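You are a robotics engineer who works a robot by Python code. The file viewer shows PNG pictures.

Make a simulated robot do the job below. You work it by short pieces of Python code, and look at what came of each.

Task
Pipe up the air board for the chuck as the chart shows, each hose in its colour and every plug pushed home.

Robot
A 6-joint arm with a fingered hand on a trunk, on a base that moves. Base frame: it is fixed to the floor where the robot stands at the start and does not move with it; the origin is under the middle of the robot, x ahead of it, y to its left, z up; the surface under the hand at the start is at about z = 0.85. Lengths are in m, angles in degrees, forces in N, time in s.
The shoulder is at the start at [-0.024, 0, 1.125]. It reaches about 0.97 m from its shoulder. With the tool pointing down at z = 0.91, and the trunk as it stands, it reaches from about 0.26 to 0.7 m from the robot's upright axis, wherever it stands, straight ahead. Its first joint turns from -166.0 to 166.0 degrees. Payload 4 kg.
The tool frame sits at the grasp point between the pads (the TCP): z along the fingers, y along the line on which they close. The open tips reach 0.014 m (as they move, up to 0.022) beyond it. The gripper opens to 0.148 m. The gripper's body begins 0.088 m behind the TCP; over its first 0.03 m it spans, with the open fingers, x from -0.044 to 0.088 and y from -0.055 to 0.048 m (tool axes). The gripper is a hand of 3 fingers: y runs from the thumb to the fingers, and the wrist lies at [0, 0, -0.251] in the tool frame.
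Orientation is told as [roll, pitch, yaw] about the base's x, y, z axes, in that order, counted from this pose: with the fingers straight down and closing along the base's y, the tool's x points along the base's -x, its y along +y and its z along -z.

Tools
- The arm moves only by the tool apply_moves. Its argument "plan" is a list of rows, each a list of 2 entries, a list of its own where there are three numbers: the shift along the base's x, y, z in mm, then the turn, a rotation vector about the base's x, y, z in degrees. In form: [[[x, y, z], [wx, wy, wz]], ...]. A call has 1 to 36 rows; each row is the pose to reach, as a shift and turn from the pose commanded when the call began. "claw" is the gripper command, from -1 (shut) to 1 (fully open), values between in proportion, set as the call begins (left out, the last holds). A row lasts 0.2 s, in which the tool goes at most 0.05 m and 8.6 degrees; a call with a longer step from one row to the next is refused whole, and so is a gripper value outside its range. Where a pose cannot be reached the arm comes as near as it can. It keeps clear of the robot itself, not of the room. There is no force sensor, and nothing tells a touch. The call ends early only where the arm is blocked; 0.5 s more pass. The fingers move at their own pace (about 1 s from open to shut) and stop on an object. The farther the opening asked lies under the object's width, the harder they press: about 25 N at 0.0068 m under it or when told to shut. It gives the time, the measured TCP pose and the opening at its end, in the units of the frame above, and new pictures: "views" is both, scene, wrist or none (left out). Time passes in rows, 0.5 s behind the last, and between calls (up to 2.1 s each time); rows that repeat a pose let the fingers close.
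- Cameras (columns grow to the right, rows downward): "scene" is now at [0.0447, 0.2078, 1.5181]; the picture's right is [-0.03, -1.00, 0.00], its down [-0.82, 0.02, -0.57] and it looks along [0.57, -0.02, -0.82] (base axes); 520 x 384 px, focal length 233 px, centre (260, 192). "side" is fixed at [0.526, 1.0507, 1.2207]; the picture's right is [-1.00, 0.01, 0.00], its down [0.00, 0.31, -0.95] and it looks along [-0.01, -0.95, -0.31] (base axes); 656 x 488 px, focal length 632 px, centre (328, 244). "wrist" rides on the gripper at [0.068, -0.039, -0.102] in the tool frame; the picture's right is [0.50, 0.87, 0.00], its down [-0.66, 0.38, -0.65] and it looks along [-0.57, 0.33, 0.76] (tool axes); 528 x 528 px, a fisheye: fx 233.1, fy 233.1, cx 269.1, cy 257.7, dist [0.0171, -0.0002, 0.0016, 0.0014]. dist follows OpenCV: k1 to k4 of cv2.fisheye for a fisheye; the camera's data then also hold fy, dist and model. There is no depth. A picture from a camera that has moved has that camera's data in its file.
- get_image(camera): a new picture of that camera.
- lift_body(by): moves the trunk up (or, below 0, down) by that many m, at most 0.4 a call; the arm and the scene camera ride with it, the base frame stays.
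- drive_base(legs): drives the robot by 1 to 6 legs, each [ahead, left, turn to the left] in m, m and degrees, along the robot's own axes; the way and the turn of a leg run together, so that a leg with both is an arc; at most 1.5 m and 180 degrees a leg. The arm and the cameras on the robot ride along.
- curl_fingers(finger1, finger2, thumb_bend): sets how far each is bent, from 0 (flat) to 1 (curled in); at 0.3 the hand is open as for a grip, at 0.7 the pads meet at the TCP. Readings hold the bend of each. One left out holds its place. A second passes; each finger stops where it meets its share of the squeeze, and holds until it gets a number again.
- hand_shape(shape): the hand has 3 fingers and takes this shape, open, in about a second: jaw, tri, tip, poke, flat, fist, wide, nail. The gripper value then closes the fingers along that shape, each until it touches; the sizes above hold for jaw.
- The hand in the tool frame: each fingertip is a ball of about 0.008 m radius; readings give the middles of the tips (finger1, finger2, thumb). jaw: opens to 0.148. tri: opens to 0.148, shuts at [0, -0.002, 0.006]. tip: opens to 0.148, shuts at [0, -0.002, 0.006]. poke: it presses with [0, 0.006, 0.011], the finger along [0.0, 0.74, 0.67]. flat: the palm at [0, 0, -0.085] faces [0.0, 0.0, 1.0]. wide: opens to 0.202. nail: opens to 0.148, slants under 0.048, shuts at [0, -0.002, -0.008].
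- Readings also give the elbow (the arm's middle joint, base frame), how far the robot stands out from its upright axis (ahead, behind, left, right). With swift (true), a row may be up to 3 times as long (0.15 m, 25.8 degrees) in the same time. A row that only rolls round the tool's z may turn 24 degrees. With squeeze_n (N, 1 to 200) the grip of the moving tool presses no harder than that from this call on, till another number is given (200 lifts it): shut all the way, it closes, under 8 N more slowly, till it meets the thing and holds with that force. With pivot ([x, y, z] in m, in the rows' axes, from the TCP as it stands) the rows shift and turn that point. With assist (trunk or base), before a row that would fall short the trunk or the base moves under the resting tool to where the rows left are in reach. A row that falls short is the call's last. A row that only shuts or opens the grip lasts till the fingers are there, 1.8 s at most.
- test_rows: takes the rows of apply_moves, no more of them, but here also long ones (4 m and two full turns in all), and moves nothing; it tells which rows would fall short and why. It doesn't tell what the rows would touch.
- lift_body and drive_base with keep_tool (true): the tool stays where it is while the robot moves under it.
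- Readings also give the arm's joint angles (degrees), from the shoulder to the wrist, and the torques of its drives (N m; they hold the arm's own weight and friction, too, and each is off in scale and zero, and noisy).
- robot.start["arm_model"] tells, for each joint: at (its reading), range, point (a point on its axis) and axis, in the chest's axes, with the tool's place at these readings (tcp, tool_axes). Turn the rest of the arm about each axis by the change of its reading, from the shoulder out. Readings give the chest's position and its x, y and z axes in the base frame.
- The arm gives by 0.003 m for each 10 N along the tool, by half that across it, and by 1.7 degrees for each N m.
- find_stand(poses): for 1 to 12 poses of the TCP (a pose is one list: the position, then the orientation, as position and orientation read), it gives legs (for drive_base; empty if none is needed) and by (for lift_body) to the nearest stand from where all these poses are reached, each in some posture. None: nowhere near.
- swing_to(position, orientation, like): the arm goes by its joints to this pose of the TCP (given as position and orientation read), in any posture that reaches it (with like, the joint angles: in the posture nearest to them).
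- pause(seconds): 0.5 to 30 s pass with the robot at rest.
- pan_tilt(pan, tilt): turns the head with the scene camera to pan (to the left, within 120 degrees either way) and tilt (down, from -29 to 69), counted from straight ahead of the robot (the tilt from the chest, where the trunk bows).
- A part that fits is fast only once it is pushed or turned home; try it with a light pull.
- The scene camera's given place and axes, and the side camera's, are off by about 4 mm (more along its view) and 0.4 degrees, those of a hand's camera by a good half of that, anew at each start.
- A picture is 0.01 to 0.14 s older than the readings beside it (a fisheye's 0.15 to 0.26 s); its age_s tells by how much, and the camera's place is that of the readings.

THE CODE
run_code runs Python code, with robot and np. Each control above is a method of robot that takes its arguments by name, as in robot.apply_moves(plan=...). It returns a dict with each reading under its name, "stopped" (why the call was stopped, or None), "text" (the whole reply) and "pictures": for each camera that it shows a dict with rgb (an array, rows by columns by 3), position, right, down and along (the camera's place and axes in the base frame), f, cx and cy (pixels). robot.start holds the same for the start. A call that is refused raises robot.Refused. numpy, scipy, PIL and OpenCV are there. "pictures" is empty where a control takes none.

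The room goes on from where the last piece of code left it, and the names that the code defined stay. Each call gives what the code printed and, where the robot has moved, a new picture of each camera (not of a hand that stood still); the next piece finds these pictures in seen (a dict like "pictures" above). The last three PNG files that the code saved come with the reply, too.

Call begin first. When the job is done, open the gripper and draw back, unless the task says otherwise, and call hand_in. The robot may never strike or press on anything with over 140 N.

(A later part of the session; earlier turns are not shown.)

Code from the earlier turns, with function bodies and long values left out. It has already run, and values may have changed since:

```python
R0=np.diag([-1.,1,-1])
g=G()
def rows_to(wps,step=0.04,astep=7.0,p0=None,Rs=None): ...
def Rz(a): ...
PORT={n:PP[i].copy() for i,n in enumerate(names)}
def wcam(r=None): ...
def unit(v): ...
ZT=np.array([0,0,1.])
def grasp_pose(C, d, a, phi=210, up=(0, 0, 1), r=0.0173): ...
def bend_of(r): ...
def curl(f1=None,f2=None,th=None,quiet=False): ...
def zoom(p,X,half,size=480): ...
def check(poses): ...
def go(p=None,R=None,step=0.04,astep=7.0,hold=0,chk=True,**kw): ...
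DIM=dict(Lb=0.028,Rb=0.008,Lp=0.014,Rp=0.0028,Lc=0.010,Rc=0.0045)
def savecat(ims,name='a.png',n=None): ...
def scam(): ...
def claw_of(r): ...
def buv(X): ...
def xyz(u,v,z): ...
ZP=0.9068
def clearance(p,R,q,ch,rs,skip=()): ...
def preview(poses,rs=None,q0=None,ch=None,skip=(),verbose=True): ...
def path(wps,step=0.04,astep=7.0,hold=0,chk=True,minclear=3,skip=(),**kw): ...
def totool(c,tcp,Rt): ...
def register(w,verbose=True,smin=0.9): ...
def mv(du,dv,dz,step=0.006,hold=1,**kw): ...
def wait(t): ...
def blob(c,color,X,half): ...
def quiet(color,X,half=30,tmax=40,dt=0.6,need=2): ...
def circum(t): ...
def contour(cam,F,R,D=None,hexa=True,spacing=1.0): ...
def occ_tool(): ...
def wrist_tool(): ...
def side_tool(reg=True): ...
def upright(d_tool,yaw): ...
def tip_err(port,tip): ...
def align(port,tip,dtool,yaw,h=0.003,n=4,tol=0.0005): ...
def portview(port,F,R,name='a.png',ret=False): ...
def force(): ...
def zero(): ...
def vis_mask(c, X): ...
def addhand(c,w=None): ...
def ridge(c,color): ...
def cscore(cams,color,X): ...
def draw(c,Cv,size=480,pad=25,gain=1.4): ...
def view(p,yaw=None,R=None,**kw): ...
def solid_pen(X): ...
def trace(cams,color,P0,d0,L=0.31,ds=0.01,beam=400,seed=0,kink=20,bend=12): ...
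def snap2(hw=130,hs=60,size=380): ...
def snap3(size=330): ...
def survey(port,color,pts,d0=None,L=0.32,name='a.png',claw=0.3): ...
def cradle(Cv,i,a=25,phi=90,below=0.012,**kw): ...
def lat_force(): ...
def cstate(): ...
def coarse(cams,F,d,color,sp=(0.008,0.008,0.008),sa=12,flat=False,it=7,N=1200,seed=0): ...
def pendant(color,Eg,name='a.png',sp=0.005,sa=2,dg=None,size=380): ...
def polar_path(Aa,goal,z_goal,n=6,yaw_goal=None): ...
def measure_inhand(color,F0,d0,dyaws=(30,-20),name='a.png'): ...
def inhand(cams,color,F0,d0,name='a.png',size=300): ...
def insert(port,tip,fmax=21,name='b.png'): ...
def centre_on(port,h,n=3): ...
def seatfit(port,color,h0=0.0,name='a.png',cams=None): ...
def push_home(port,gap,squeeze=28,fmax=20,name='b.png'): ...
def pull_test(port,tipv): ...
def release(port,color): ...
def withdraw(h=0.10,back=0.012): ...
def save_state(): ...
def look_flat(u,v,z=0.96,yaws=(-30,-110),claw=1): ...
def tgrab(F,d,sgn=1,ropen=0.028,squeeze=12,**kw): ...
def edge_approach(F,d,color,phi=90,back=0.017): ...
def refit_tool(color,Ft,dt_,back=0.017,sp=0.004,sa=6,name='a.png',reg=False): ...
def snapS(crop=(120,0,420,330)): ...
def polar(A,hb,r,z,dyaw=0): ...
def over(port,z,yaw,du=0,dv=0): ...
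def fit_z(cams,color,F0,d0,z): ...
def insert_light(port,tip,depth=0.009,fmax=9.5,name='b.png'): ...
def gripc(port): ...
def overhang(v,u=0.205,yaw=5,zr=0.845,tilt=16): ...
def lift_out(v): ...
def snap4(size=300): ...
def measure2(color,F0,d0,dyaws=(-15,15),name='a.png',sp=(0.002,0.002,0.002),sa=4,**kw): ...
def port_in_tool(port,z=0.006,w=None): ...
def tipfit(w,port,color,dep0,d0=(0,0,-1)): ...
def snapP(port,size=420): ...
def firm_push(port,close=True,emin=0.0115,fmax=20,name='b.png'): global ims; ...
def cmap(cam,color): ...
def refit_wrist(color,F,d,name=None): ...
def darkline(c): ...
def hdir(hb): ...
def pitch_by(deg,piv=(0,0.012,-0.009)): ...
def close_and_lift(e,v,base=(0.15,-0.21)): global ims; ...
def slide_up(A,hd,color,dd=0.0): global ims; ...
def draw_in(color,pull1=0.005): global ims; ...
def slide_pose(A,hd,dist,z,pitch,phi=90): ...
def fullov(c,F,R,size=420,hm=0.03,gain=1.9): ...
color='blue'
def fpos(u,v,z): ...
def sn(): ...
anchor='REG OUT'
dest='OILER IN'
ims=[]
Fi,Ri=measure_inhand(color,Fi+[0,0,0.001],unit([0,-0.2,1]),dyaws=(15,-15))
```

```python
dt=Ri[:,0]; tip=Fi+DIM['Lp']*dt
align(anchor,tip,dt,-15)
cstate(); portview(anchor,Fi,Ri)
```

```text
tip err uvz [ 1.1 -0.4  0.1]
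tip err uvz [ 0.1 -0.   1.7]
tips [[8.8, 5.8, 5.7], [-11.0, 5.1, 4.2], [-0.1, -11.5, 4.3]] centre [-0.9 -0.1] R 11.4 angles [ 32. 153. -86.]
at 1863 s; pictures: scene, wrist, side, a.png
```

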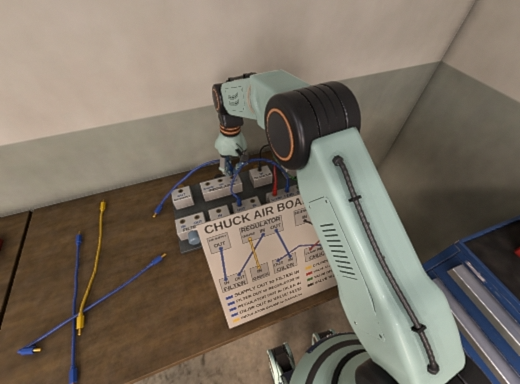

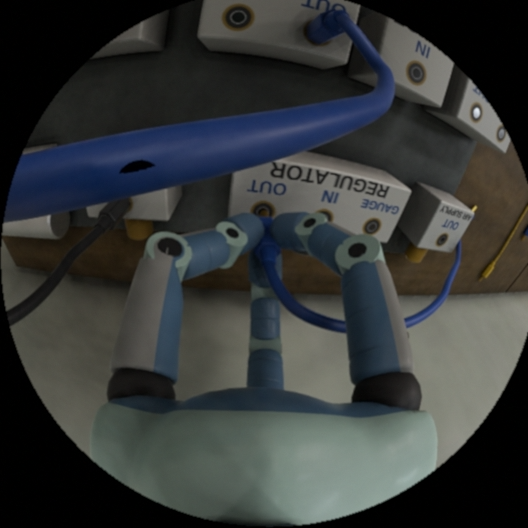

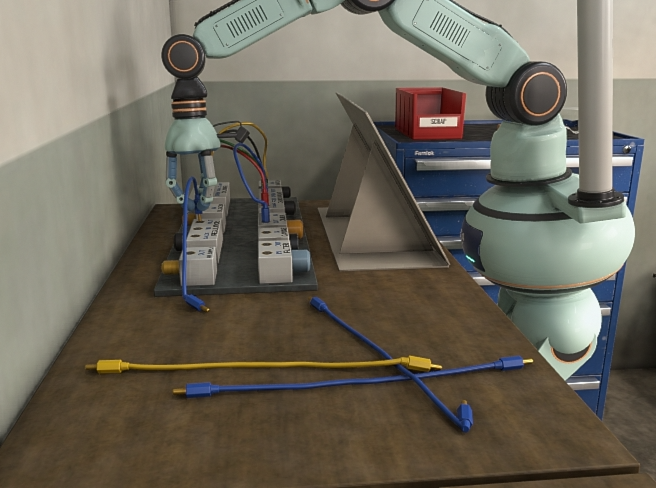

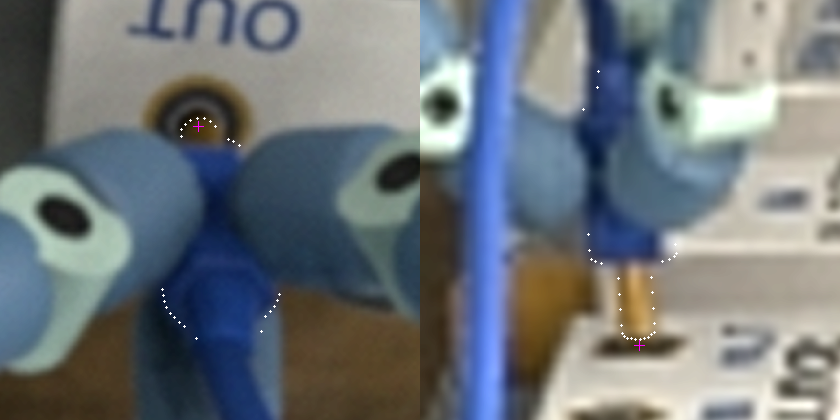

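```python
ok=insert(anchor,tip)
```

```text
1.4/1N(-1.0,-0.7) 3.2/1N(-0.0,-0.8) 4.4/4N(-0.4,-0.6) 5.3/6N(-0.4,-0.5) 8.2/5N(-0.6,-0.4) 8.9/6N(-0.2,-0.5) 9.7/9N(-0.1,-0.7) 10.6/11N(-0.0,-0.3) 11.5/14N(-0.2,-1.0) 15.4/11N(-0.4,-0.5) 15.7/15N(-0.5,-0.8) 15.9/18N(-0.2,-0.1) 16.2/19N(-0.1,-0.1) 16.7/23N(-0.3,-0.1)
seated? True
tips [[9.4, 5.7, 4.9], [-10.4, 6.4, 4.3], [0.4, -9.6, 4.6]] centre [-0.7  1.3] R 11.0 angles [ 23. 152. -84.]
at 1876 s; pictures: scene, wrist, side, b.png
```

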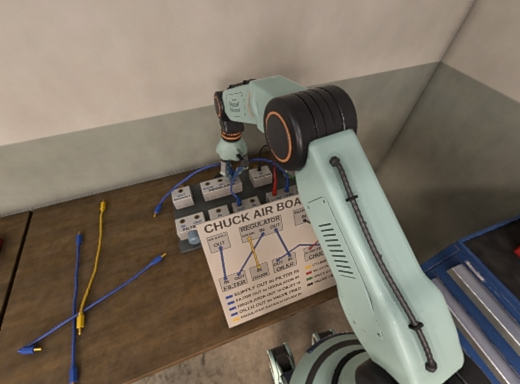

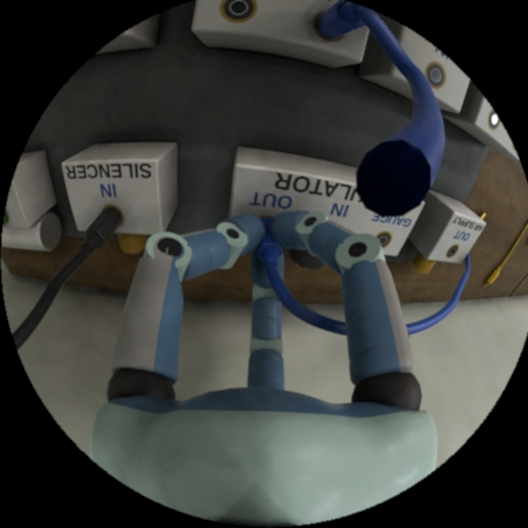

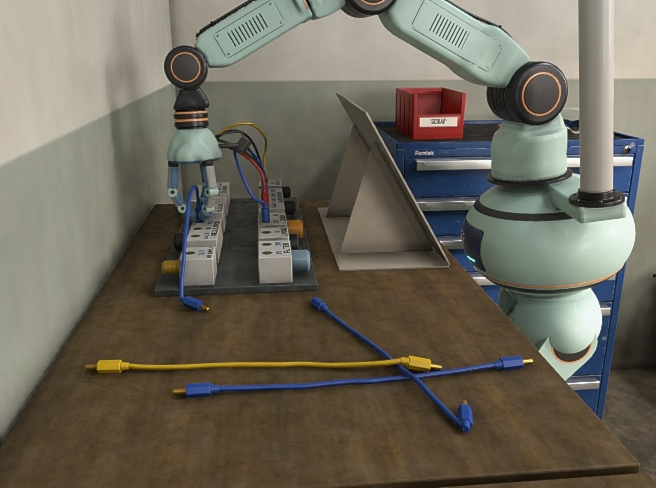

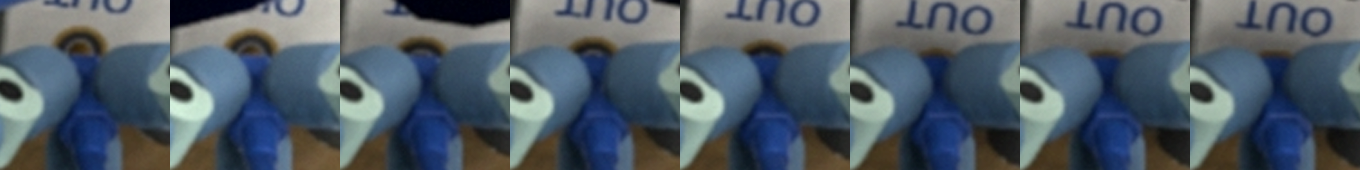

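```python
pull_test(anchor,tip)
gap=release(anchor,color)
ims=[]
go(g.p+xyz(0,0,0.004),hold=3,claw=claw_of(0.030),quiet=True,chk=False); snap2(130,70,330)
for dz in (25,35,50):
    mv(0,-3,dz,step=0.012,chk=False); snap2(150,90,330)
savecat(ims,'b.png')
gap=seatfit(anchor,color,0.0)
```

```text
pull and re-press 16.3/16N 16.3/9N 15.8/4N 15.3/0N 15.3/-2N 15.1/-4N 15.0/-0N 15.3/6N 15.5/12N 16.2/16N
REG OUT gap -0.0 mm tilt [3.3 0.3]
REG OUT gap -0.4 mm tilt [3.5 0.4]
at 1887 s; pictures: scene, wrist, side, b.png, a.png
```

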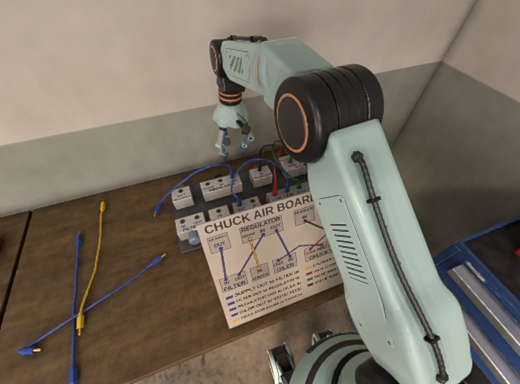

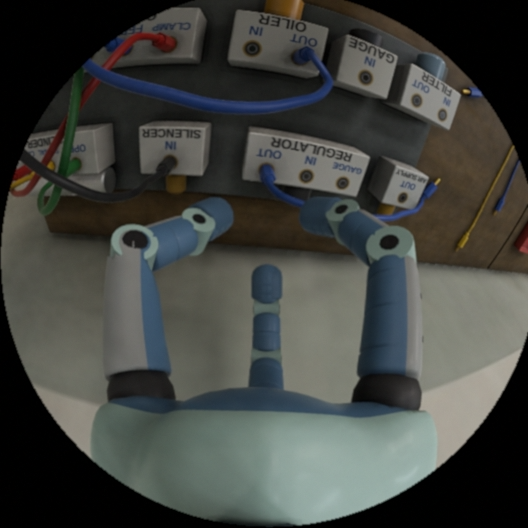

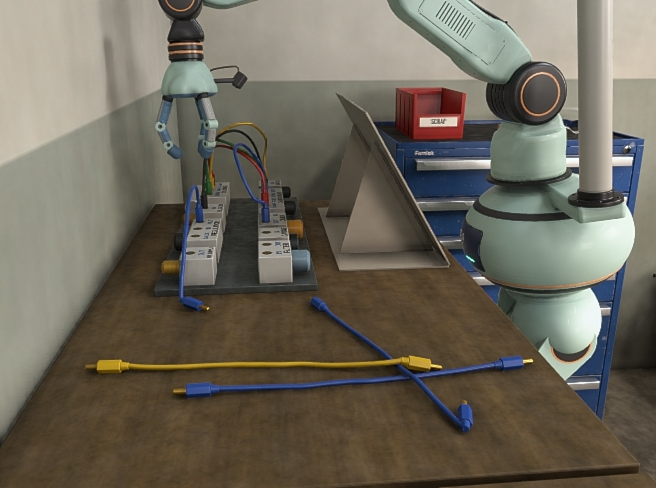

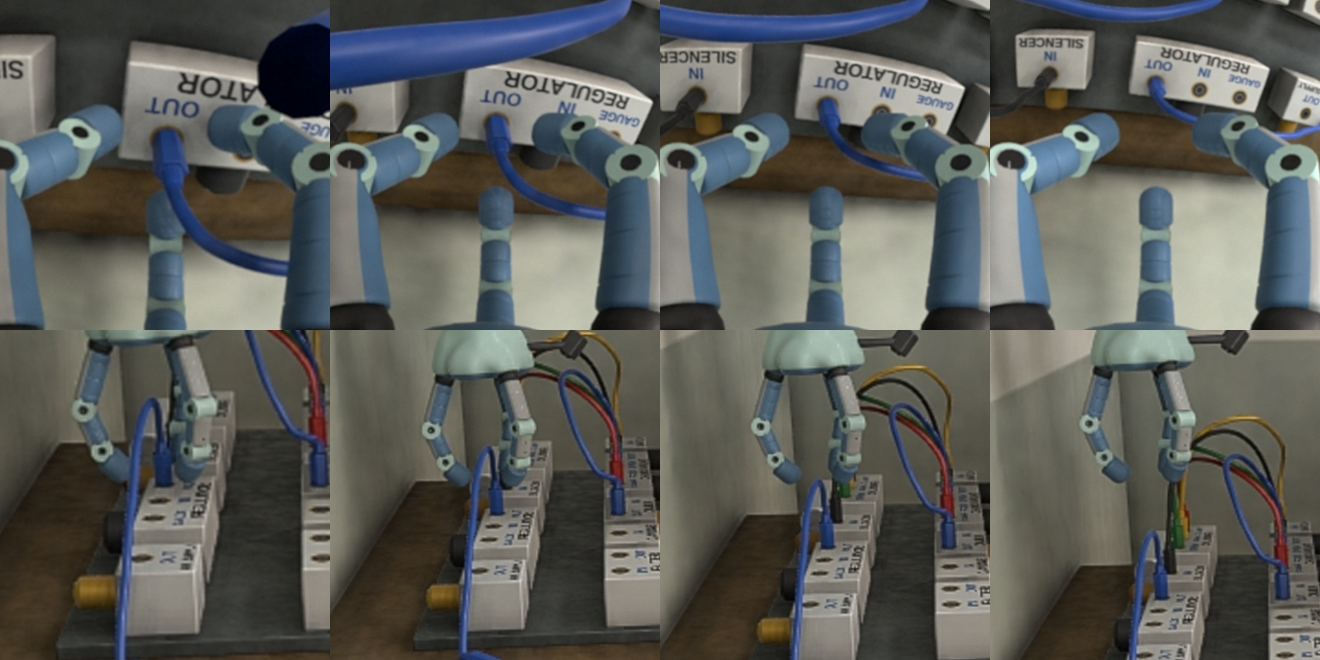

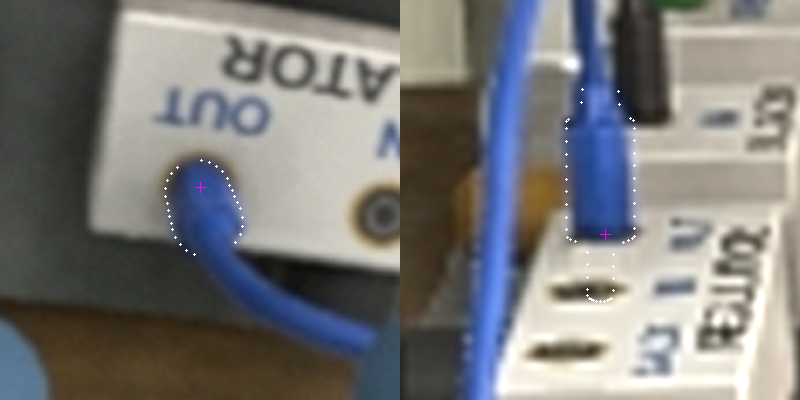

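```python
save_state()
Cv,cams=survey(anchor,color,[(.70,-.02,1.07,-40),(.69,.02,1.06,-110),(.69,.03,1.05,-175)])
```

```text
[[736.0, -129.0, 941.0], [737.0, -115.0, 966.0], [739.0, -88.0, 977.0], [740.0, -59.0, 981.0], [741.0, -29.0, 975.0], [742.0, -2.0, 963.0], [741.0, 23.0, 947.0], [742.0, 50.0, 933.0], [742.0, 74.0, 916.0], [743.0, 96.0, 895.0], [744.0, 117.0, 874.0]]
at 1893 s; pictures: scene, wrist, side, a.png
```

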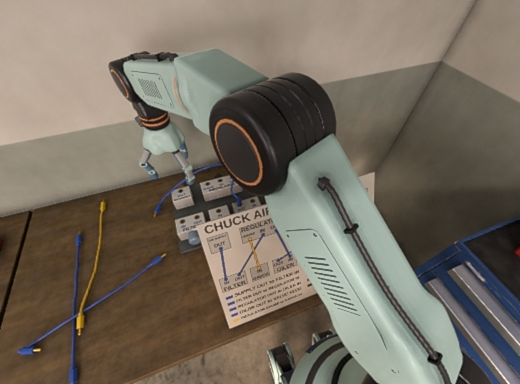

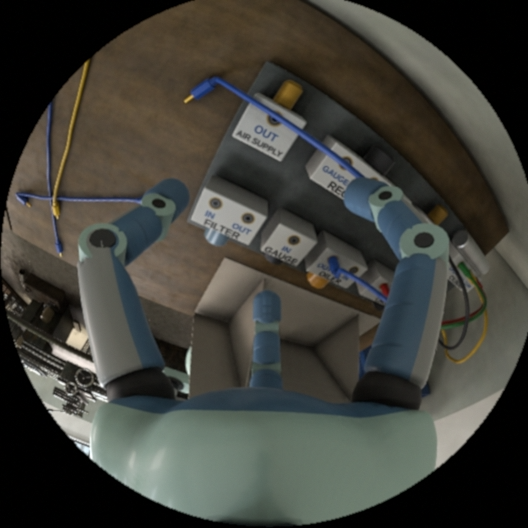

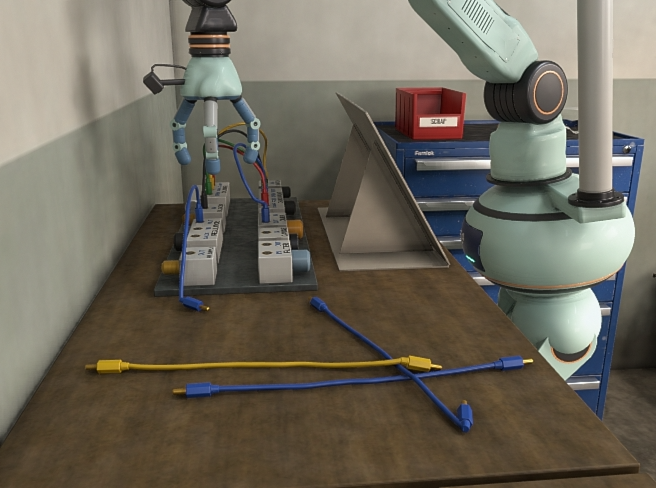

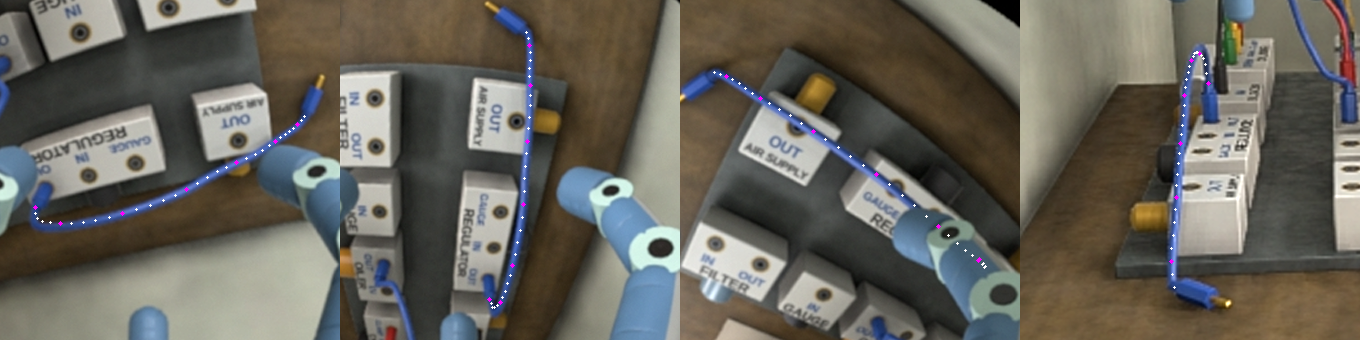

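```python
A=PORT[anchor]+[0,0,.034]
for i in (15,17,18):
  for a in (25,32):
    Cc=Cv[i]; dc=unit(Cv[i+2]-Cv[i-2]); upv=unit(ZT-dc*dc[2]); pg,Rg=grasp_pose(Cc-0.012*upv,dc,a,90,r=0.0)
    print(i,a,buv(pg).round(3),'pitch',np.degrees(np.arcsin(-Rg[2,2])).round(0),end=' '); preview(rows_to([(pg+[0,0,.07],Rg),(pg,Rg)],.04,7),[.022,.022,.034])
for h in (90,100,105):
    hd=hdir(h); ps=rows_to([slide_pose(A,hd,*x) for x in [(.17,.97,50),(.22,.974,47),(.255,.985,48),(.266,1.01,60),(.257,1.05,78),(.245,1.09,89.9)]],.04,7); preview(ps,[.005,.005,.03]); print(h,check(ps)[0])
```

```text
15 25 [ 0.742 -0.011  0.957] pitch 54.0 preview: margin (44.5, 5) ikerr 0.0000 q end [-11.  47.  68.  40.  61.  75.] [(30.3, 'reg', 'f1', 7), (43.5, 'wall', 'cam', 5), (44.1, 'supply', 'f2', 7)]
15 32 [ 0.742 -0.011  0.958] pitch 61.0 preview: margin (44.3, 5) ikerr 0.0000 q end [-13.  46.  66.  31.  60.  82.] [(31.4, 'reg', 'f1', 6), (43.5, 'wall', 'cam', 4), (45.4, 'supply', 'f2', 6)]
17 25 [0.741 0.005 0.947] pitch 57.0 preview: margin (44.9, 5) ikerr 0.0000 q end [-13.  48.  66.  37.  60.  78.] [(25.5, 'reg', 'f2', 6), (26.4, 'supply', 'f2', 6), (43.5, 'wall', 'cam', 4)]
17 32 [0.741 0.006 0.948] pitch 64.0 preview: margin (44.6, 5) ikerr 0.0000 q end [-16.  48.  64.  28.  59.  86.] [(26.2, 'reg', 'f2', 5), (27.7, 'supply', 'f2', 5), (43.6, 'wall', 'cam', 3)]
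18 25 [0.741 0.014 0.942] pitch 56.0 preview: margin (45.1, 5) ikerr 0.0000 q end [-14.  49.  66.  38.  59.  77.] [(17.0, 'supply', 'f2', 6), (25.6, 'reg', 'f1', 6), (33.8, 'supfit', 'f1', 6)]
18 32 [0.741 0.014 0.942] pitch 63.0 preview: margin (45.0, 5) ikerr 0.0000 q end [-16.  48.  65.  29.  58.  85.] [(18.3, 'supply', 'f2', 5), (27.1, 'reg', 'f1', 5), (35.1, 'supfit', 'f1', 5)]
preview: margin (5.0, 3) ikerr 0.0240 q end [-35.  58.  17.  -4.  98. 119.] [(49.0, 'wall', 'cam', 5), (52.6, 'supply', 'f1', 5), (62.1, 'supfit', 'f1', 5)]
90 False
preview: margin (21.6, 3) ikerr 0.0001 q end [-36.  49.  34.  -4.  91. 111.] [(52.6, 'supply', 'f1', 5), (66.3, 'reg', 'f2', 5), (69.1, 'supfit', 'f1', 5)]
100 True
preview: margin (30.4, 5) ikerr 0.0000 q end [-37.  43.  46.  -4.  85. 107.] [(52.6, 'supply', 'f1', 6), (66.9, 'reg', 'f2', 6), (68.0, 'filter', 'f2', 8)]
105 True
at 1893 s; pictures: scene, wrist, side
```

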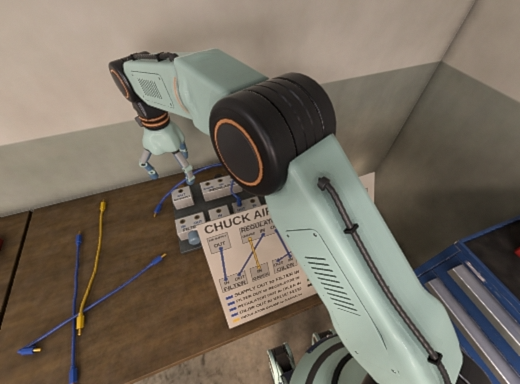

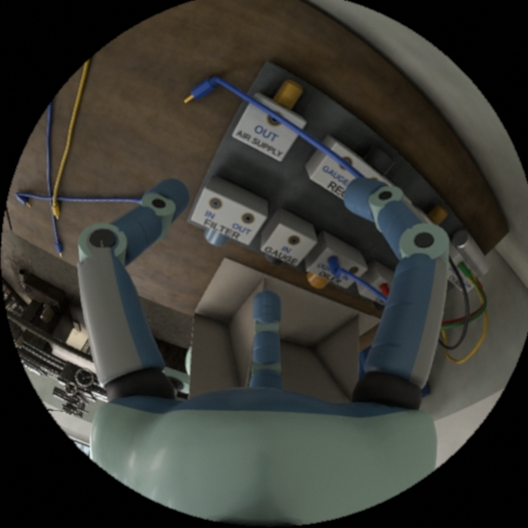

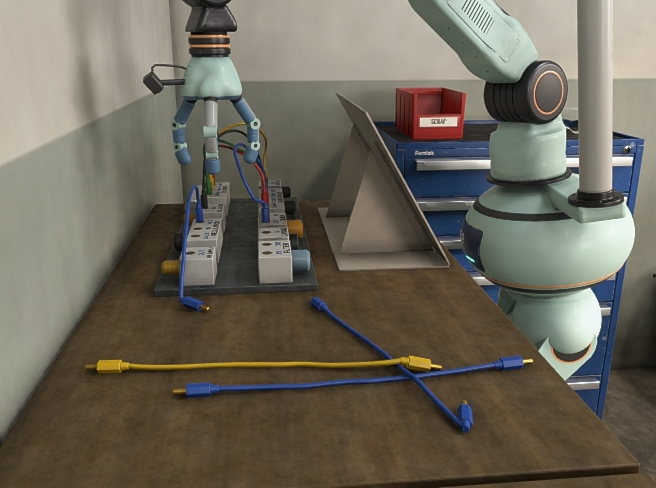

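```python
ims=[]
cradle(Cv,17,a=25); snap4(); cstate()
go(*slide_pose(A,hdir(96),.17,.963,50),step=.006,astep=3,quiet=True); print('lat %.1f'%lat_force()); snap4()
hd=hdir(105)
go(*slide_pose(A,hd,.22,.974,47),step=.006,astep=3,quiet=True); print('lat %.1f'%lat_force()); snap4()
savecat(ims)
```

```text
cradle at [0.7413 0.0149 0.9523] [-0.0066  0.8484 -0.5293]
tips [[6.4, 2.6, 5.1], [-7.3, 3.5, 4.8], [-0.1, -25.7, 5.4]] centre [ -1.3 -10.5] R 15.2 angles [ 59. 113. -85.]
lat 0.0
lat -1.1
at 1905 s; pictures: scene, wrist, side, a.png
```

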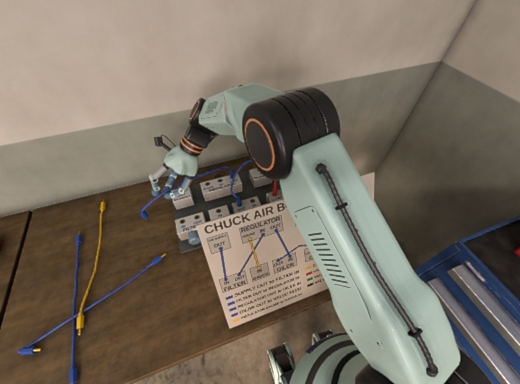

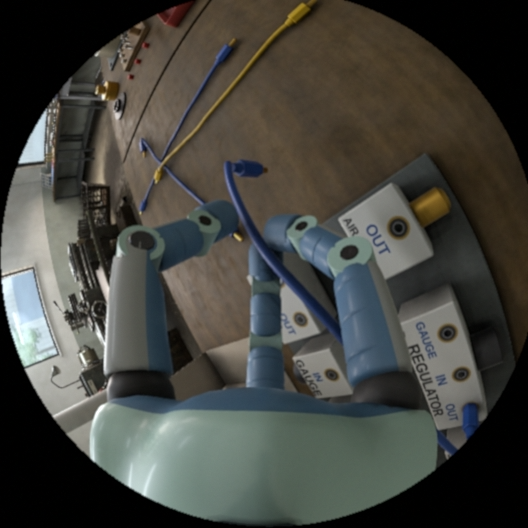

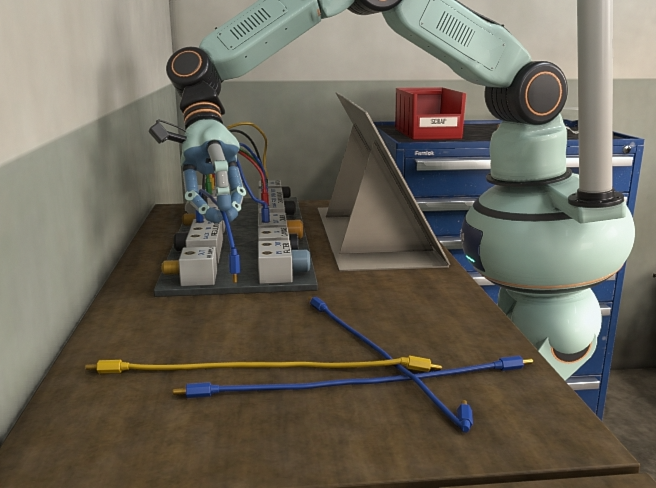

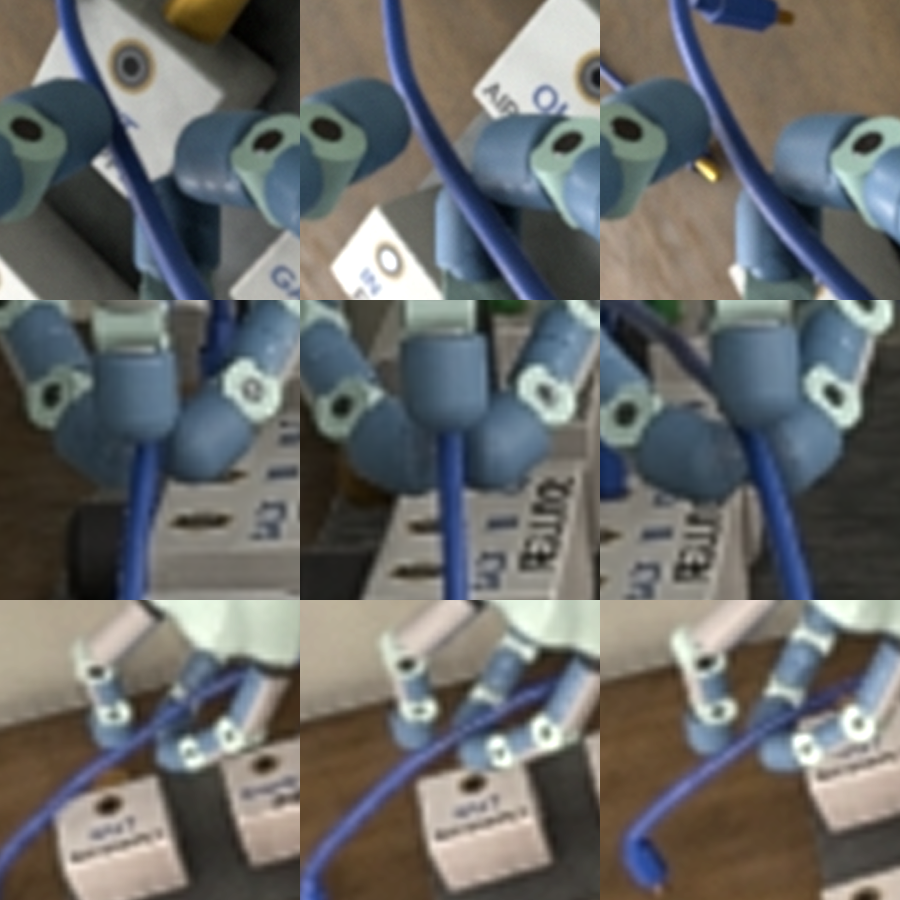

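```python
E,Fq,Rq=slide_up(A,hd,color)
```

```text
lat -0.7
lat -3.1
lat -1.3
lat -1.5
tips [[5.6, 4.3, 4.9], [-6.5, 2.8, 4.9], [-0.1, -38.7, 5.9]] centre [  2.1 -17.1] R 21.7 angles [ 81. 113. -96.]
hose end [ -0.5 -19.9 -12.9] F [ -0.3 -19.8  21.4] tilt [0.3 0.1] score 1.10
at 1918 s; pictures: scene, wrist, side, b.png, a.png
```

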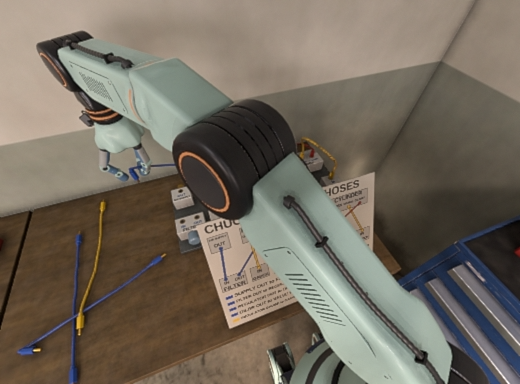

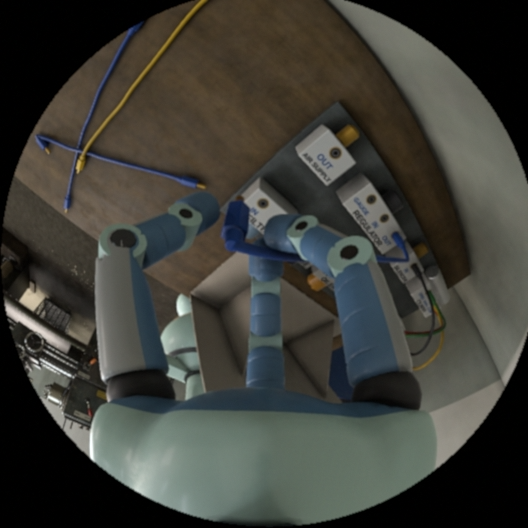

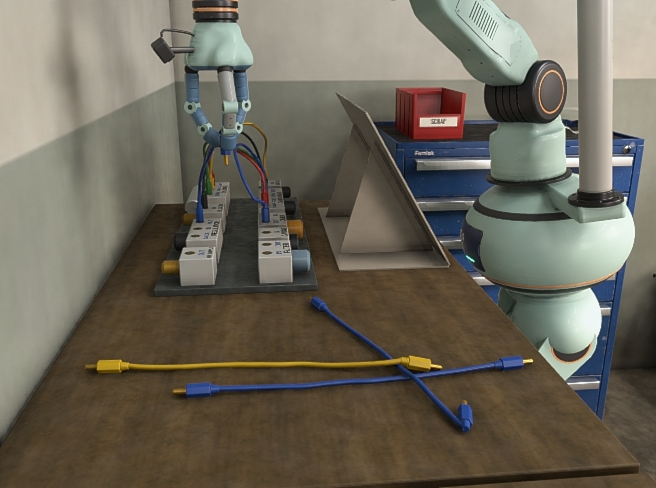

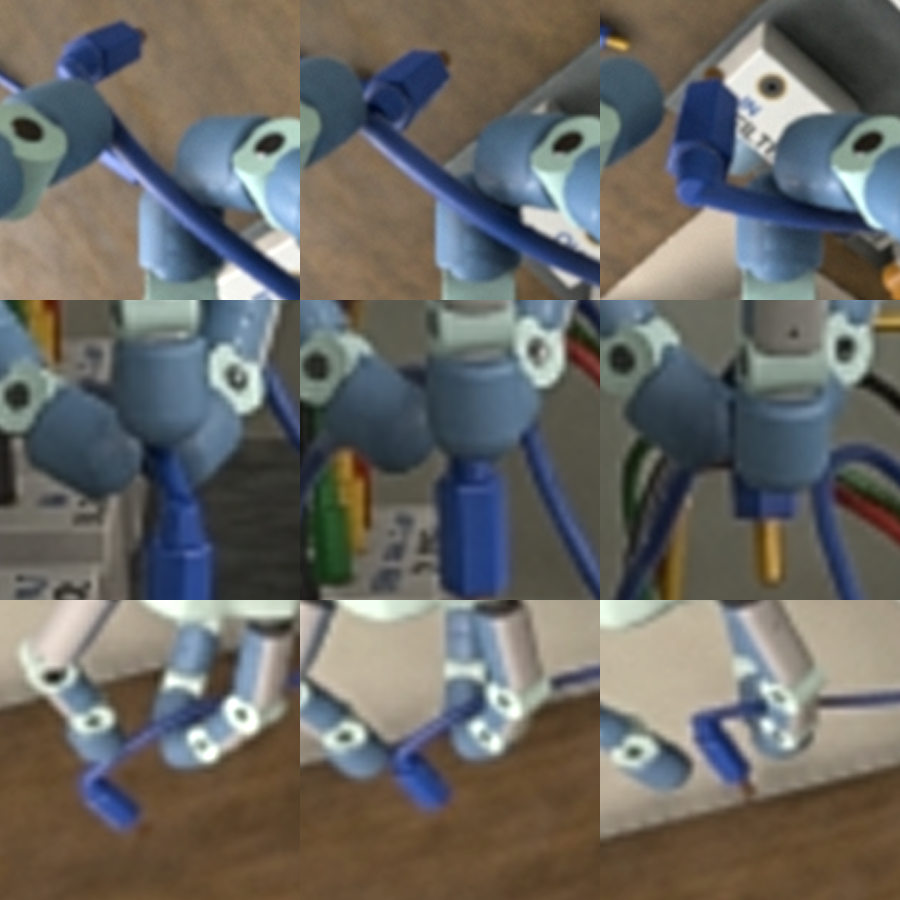

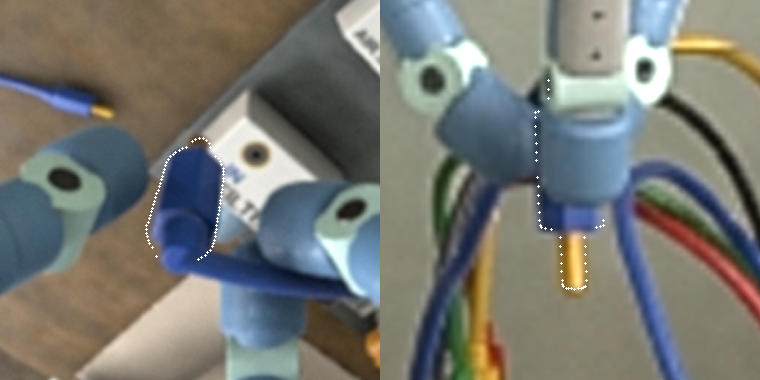

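```python
up_dir=unit(g.p-A)
E,Fq,Rq=draw_in(color,0.005)
```

```text
lat -1.4
tips [[7.2, 4.5, 5.5], [-7.9, 4.8, 6.1], [-0.8, -29.1, 5.2]] centre [ -0.7 -11.4] R 17.7 angles [ 64. 114. -90.]
lat -1.3
tips [[7.2, 4.5, 5.5], [-7.9, 4.8, 6.1], [-0.8, -29.1, 5.2]] centre [ -0.7 -11.4] R 17.7 angles [ 64. 114. -90.]
hose end [ -2.6 -12.9 -10.7] F [ -0.6 -16.8  23.4] tilt [ 3.4 -6.4] score 1.14
at 1923 s; pictures: scene, wrist, side, b.png, a.png
```

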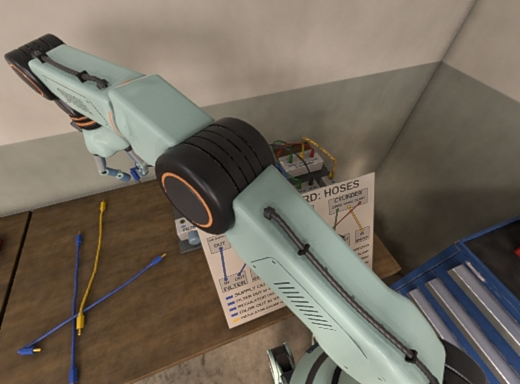

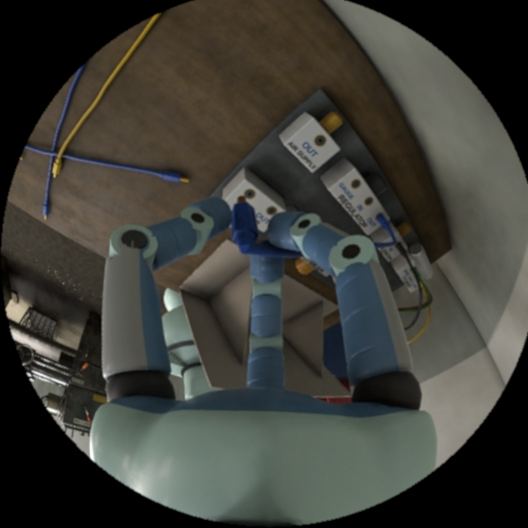

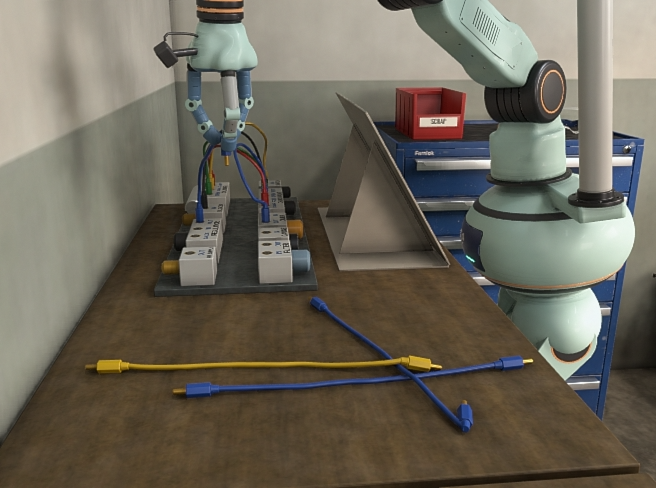

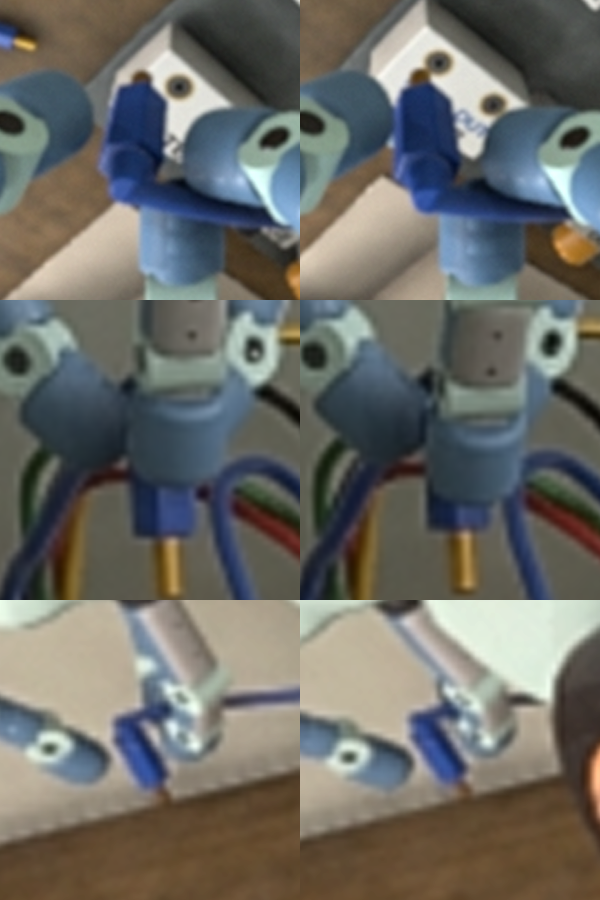

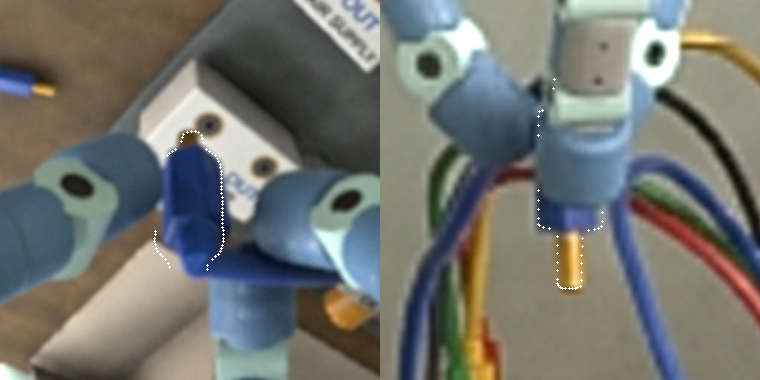

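```python
ims=[]
go(g.p+0.004*up_dir,step=0.002,hold=2,quiet=True,chk=False); print('lat %.1f'%lat_force()); wait(1.5); snap4(); cstate(); savecat(ims,'b.png')
E,Fq,Rq=pendant(color,[0.0,-.009,-.011],sp=0.003,sa=4)
```

```text
lat -1.7
tips [[7.2, 4.5, 5.5], [-7.9, 4.8, 6.1], [-0.8, -29.1, 5.2]] centre [ -0.7 -11.4] R 17.7 angles [ 64. 114. -90.]
hose end [  1.9  -9.9 -10.1] F [ -0.8 -12.6  24. ] tilt [-4.5 -4.6] score 1.16
at 1925 s; pictures: scene, wrist, side, b.png, a.png
```

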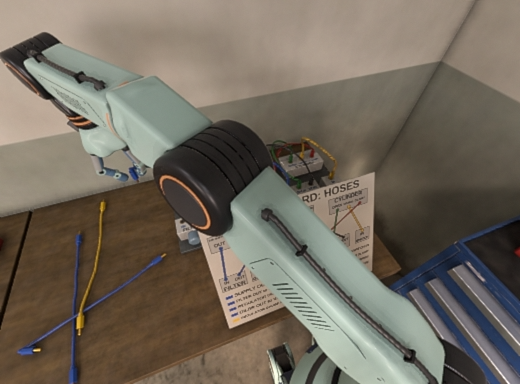

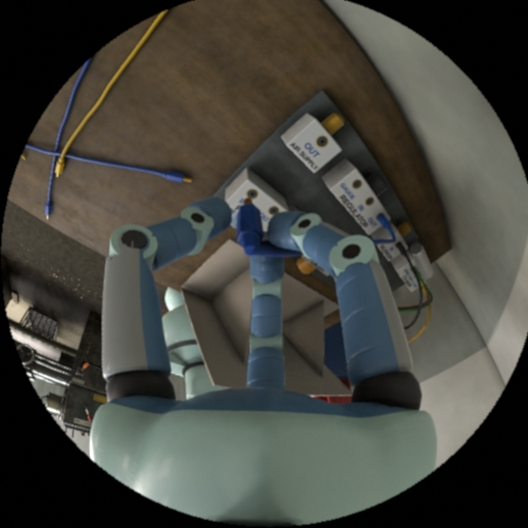

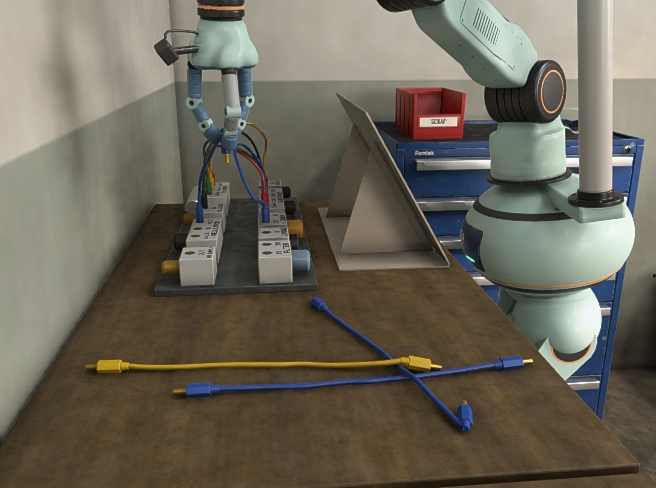

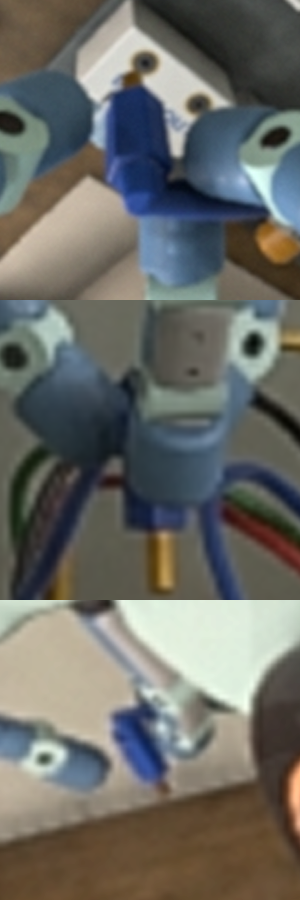

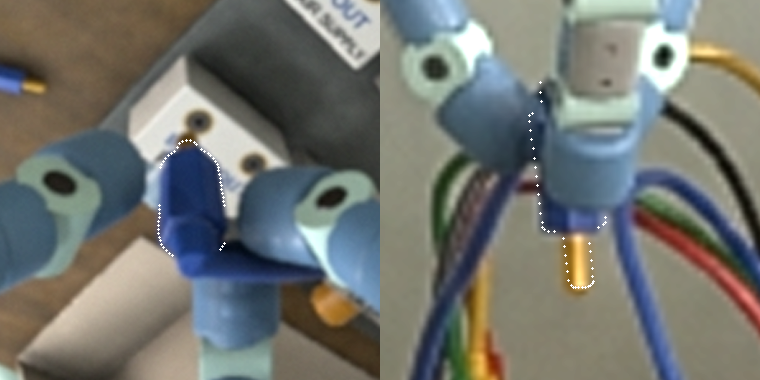

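```python
ims=[]
go(g.p+0.001*up_dir,step=0.002,hold=1,quiet=True,chk=False,squeeze_n=8)
curl(None,None,bend_of(.020),quiet=True); cstate(); snap4()
curl(None,None,bend_of(.013),quiet=True); wait(0.5); cstate(); snap4()
savecat(ims,'b.png')
E,Fq,Rq=pendant(color,[0.0,-.008,-.010],sp=0.003,sa=6,dg=[0,0,1])
```

```text
tips [[7.2, 4.5, 5.5], [-8.1, 5.3, 6.3], [-0.3, -21.4, 6.3]] centre [-1.1 -7.1] R 14.3 angles [ 55. 119. -87.]
tips [[8.6, 5.0, 6.8], [-9.2, 3.5, 5.8], [0.3, -20.0, 6.8]] centre [ 0.6 -6.2] R 13.8 angles [ 54. 135. -91.]
hose end [-0.4 -9.4 -9.6] F [-0.7 -6.1 24.5] tilt [-0.5  5.6] score 1.07
at 1929 s; pictures: scene, wrist, side, b.png, a.png
```

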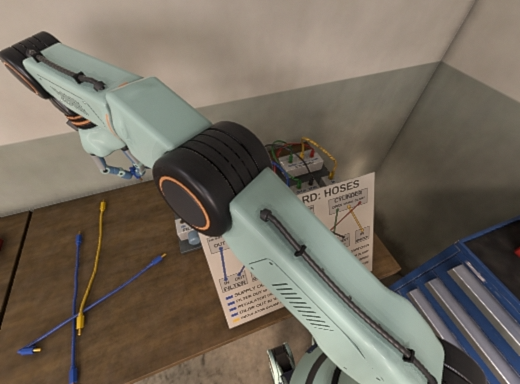

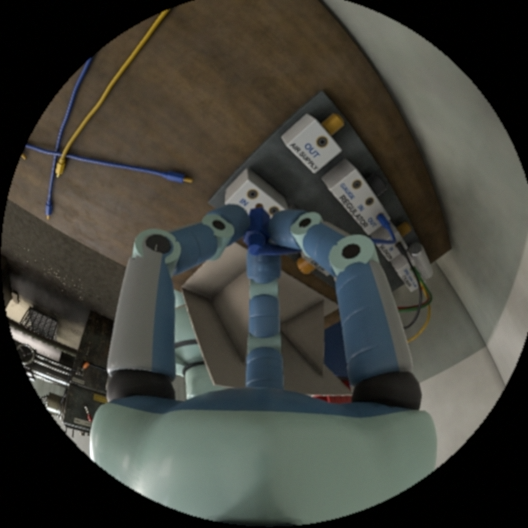

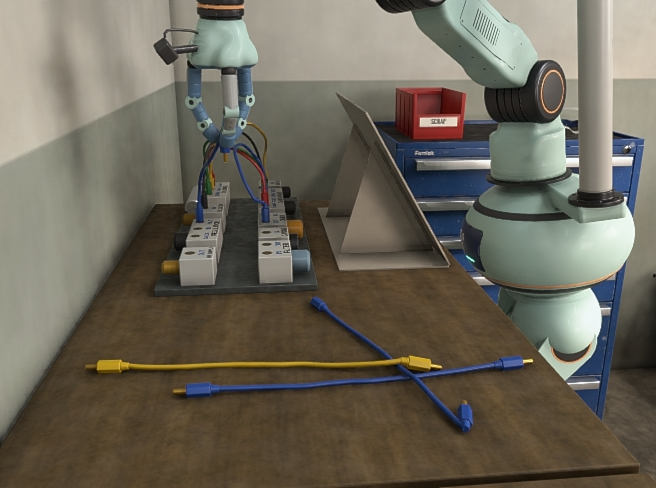

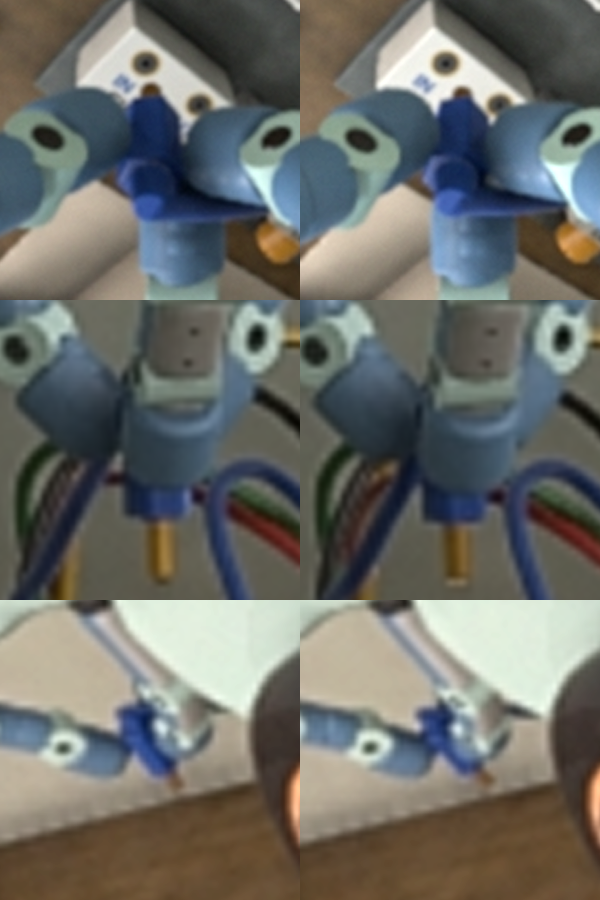

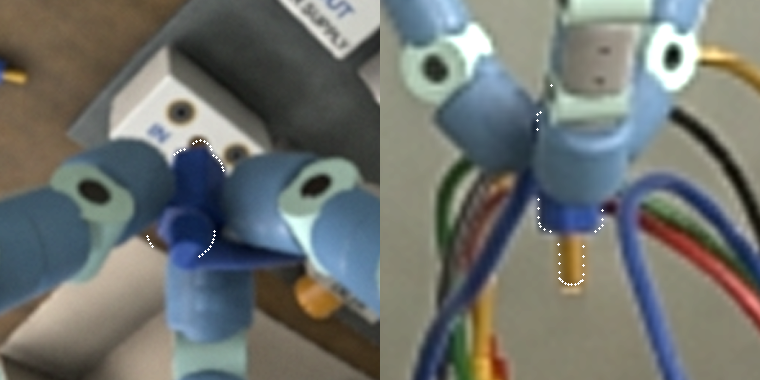

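```python
for y in range(-100,21,10):
    p,R=over(dest,ZP+0.024,y); p=p+R@[0,0.006,0]
    print(y,clearance(p,R,None,None,[.01,.01,.02],skip=('oiler',))[:2],clearance(p,R,None,None,[.021,.021,.021],skip=('oiler',))[:1])
ims=[]
go(*polar(A,105,.225,1.09),step=.006,astep=2,quiet=True); cstate(); snapS((100,0,420,352))
path([polar(A,125,.19,1.10),polar(A,145,.165,1.10)],step=.008,astep=3,quiet=True); wait(1); cstate(); snapS((100,0,420,352))
savecat(ims,'b.png')
Fi,Ri=measure2(color,Fq,Rq[:,0],(-15,15))
```

```text
-100 [(17.0, 'plug OILER OUT', 'f1'), (24.5, 'knobs', 'th')] [(17.1, 'plug OILER OUT', 'f1')]
-90 [(11.9, 'plug OILER OUT', 'f1'), (24.2, 'knobs', 'th')] [(11.2, 'plug OILER OUT', 'f1')]
-80 [(6.8, 'plug OILER OUT', 'f1'), (24.2, 'knobs', 'th')] [(4.9, 'plug OILER OUT', 'f1')]
-70 [(2.0, 'plug OILER OUT', 'f1'), (24.5, 'knobs', 'th')] [(-1.4, 'plug OILER OUT', 'f1')]
-60 [(-0.9, 'plug OILER OUT', 'f1'), (25.1, 'knobs', 'th')] [(-7.5, 'plug OILER OUT', 'f1')]
-50 [(-1.3, 'plug OILER OUT', 'f1'), (25.9, 'knobs', 'th')] [(-8.9, 'plug OILER OUT', 'f1')]
-40 [(-1.3, 'plug OILER OUT', 'f1'), (27.1, 'knobs', 'th')] [(-8.7, 'plug OILER OUT', 'f1')]
-30 [(-0.5, 'plug OILER OUT', 'f1'), (28.4, 'knobs', 'th')] [(-5.4, 'plug OILER OUT', 'f1')]
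-20 [(2.3, 'plug OILER OUT', 'f1'), (30.1, 'knobs', 'th')] [(0.9, 'plug OILER OUT', 'f1')]
-10 [(6.7, 'plug OILER OUT', 'f1'), (28.1, 'plug VALVE CLAMP', 'th')] [(6.8, 'plug OILER OUT', 'f1')]
0 [(11.6, 'plug OILER OUT', 'f1'), (27.1, 'plug VALVE CLAMP', 'th')] [(12.0, 'plug OILER OUT', 'f1')]
10 [(11.5, 'plug OILER OUT', 'f2'), (27.1, 'plug VALVE CLAMP', 'th')] [(12.0, 'plug OILER OUT', 'f2')]
20 [(6.7, 'plug OILER OUT', 'f2'), (26.1, 'knobs', 'f1')] [(6.7, 'plug OILER OUT', 'f2')]
tips [[8.6, 5.0, 6.8], [-8.6, 2.7, 5.9], [0.3, -20.0, 6.8]] centre [ 1.4 -6.5] R 13.6 angles [ 58. 137. -95.]
tips [[8.6, 5.0, 6.8], [-9.6, 3.7, 5.6], [0.3, -20.0, 6.8]] centre [ 0.2 -6.1] R 13.9 angles [ 53. 135. -90.]
fit F [-0.0005 -0.006   0.0241] d [-0.159   0.1011  0.9821] n [24, 43, 54, 41, 42, 24] med px 0.15 
in hand F [-0.5 -6.  24.1] tip [-2.8 -4.6 38.4] tilt xy [-9.1  5.8]
at 1942 s; pictures: scene, wrist, side, b.png, a.png
```

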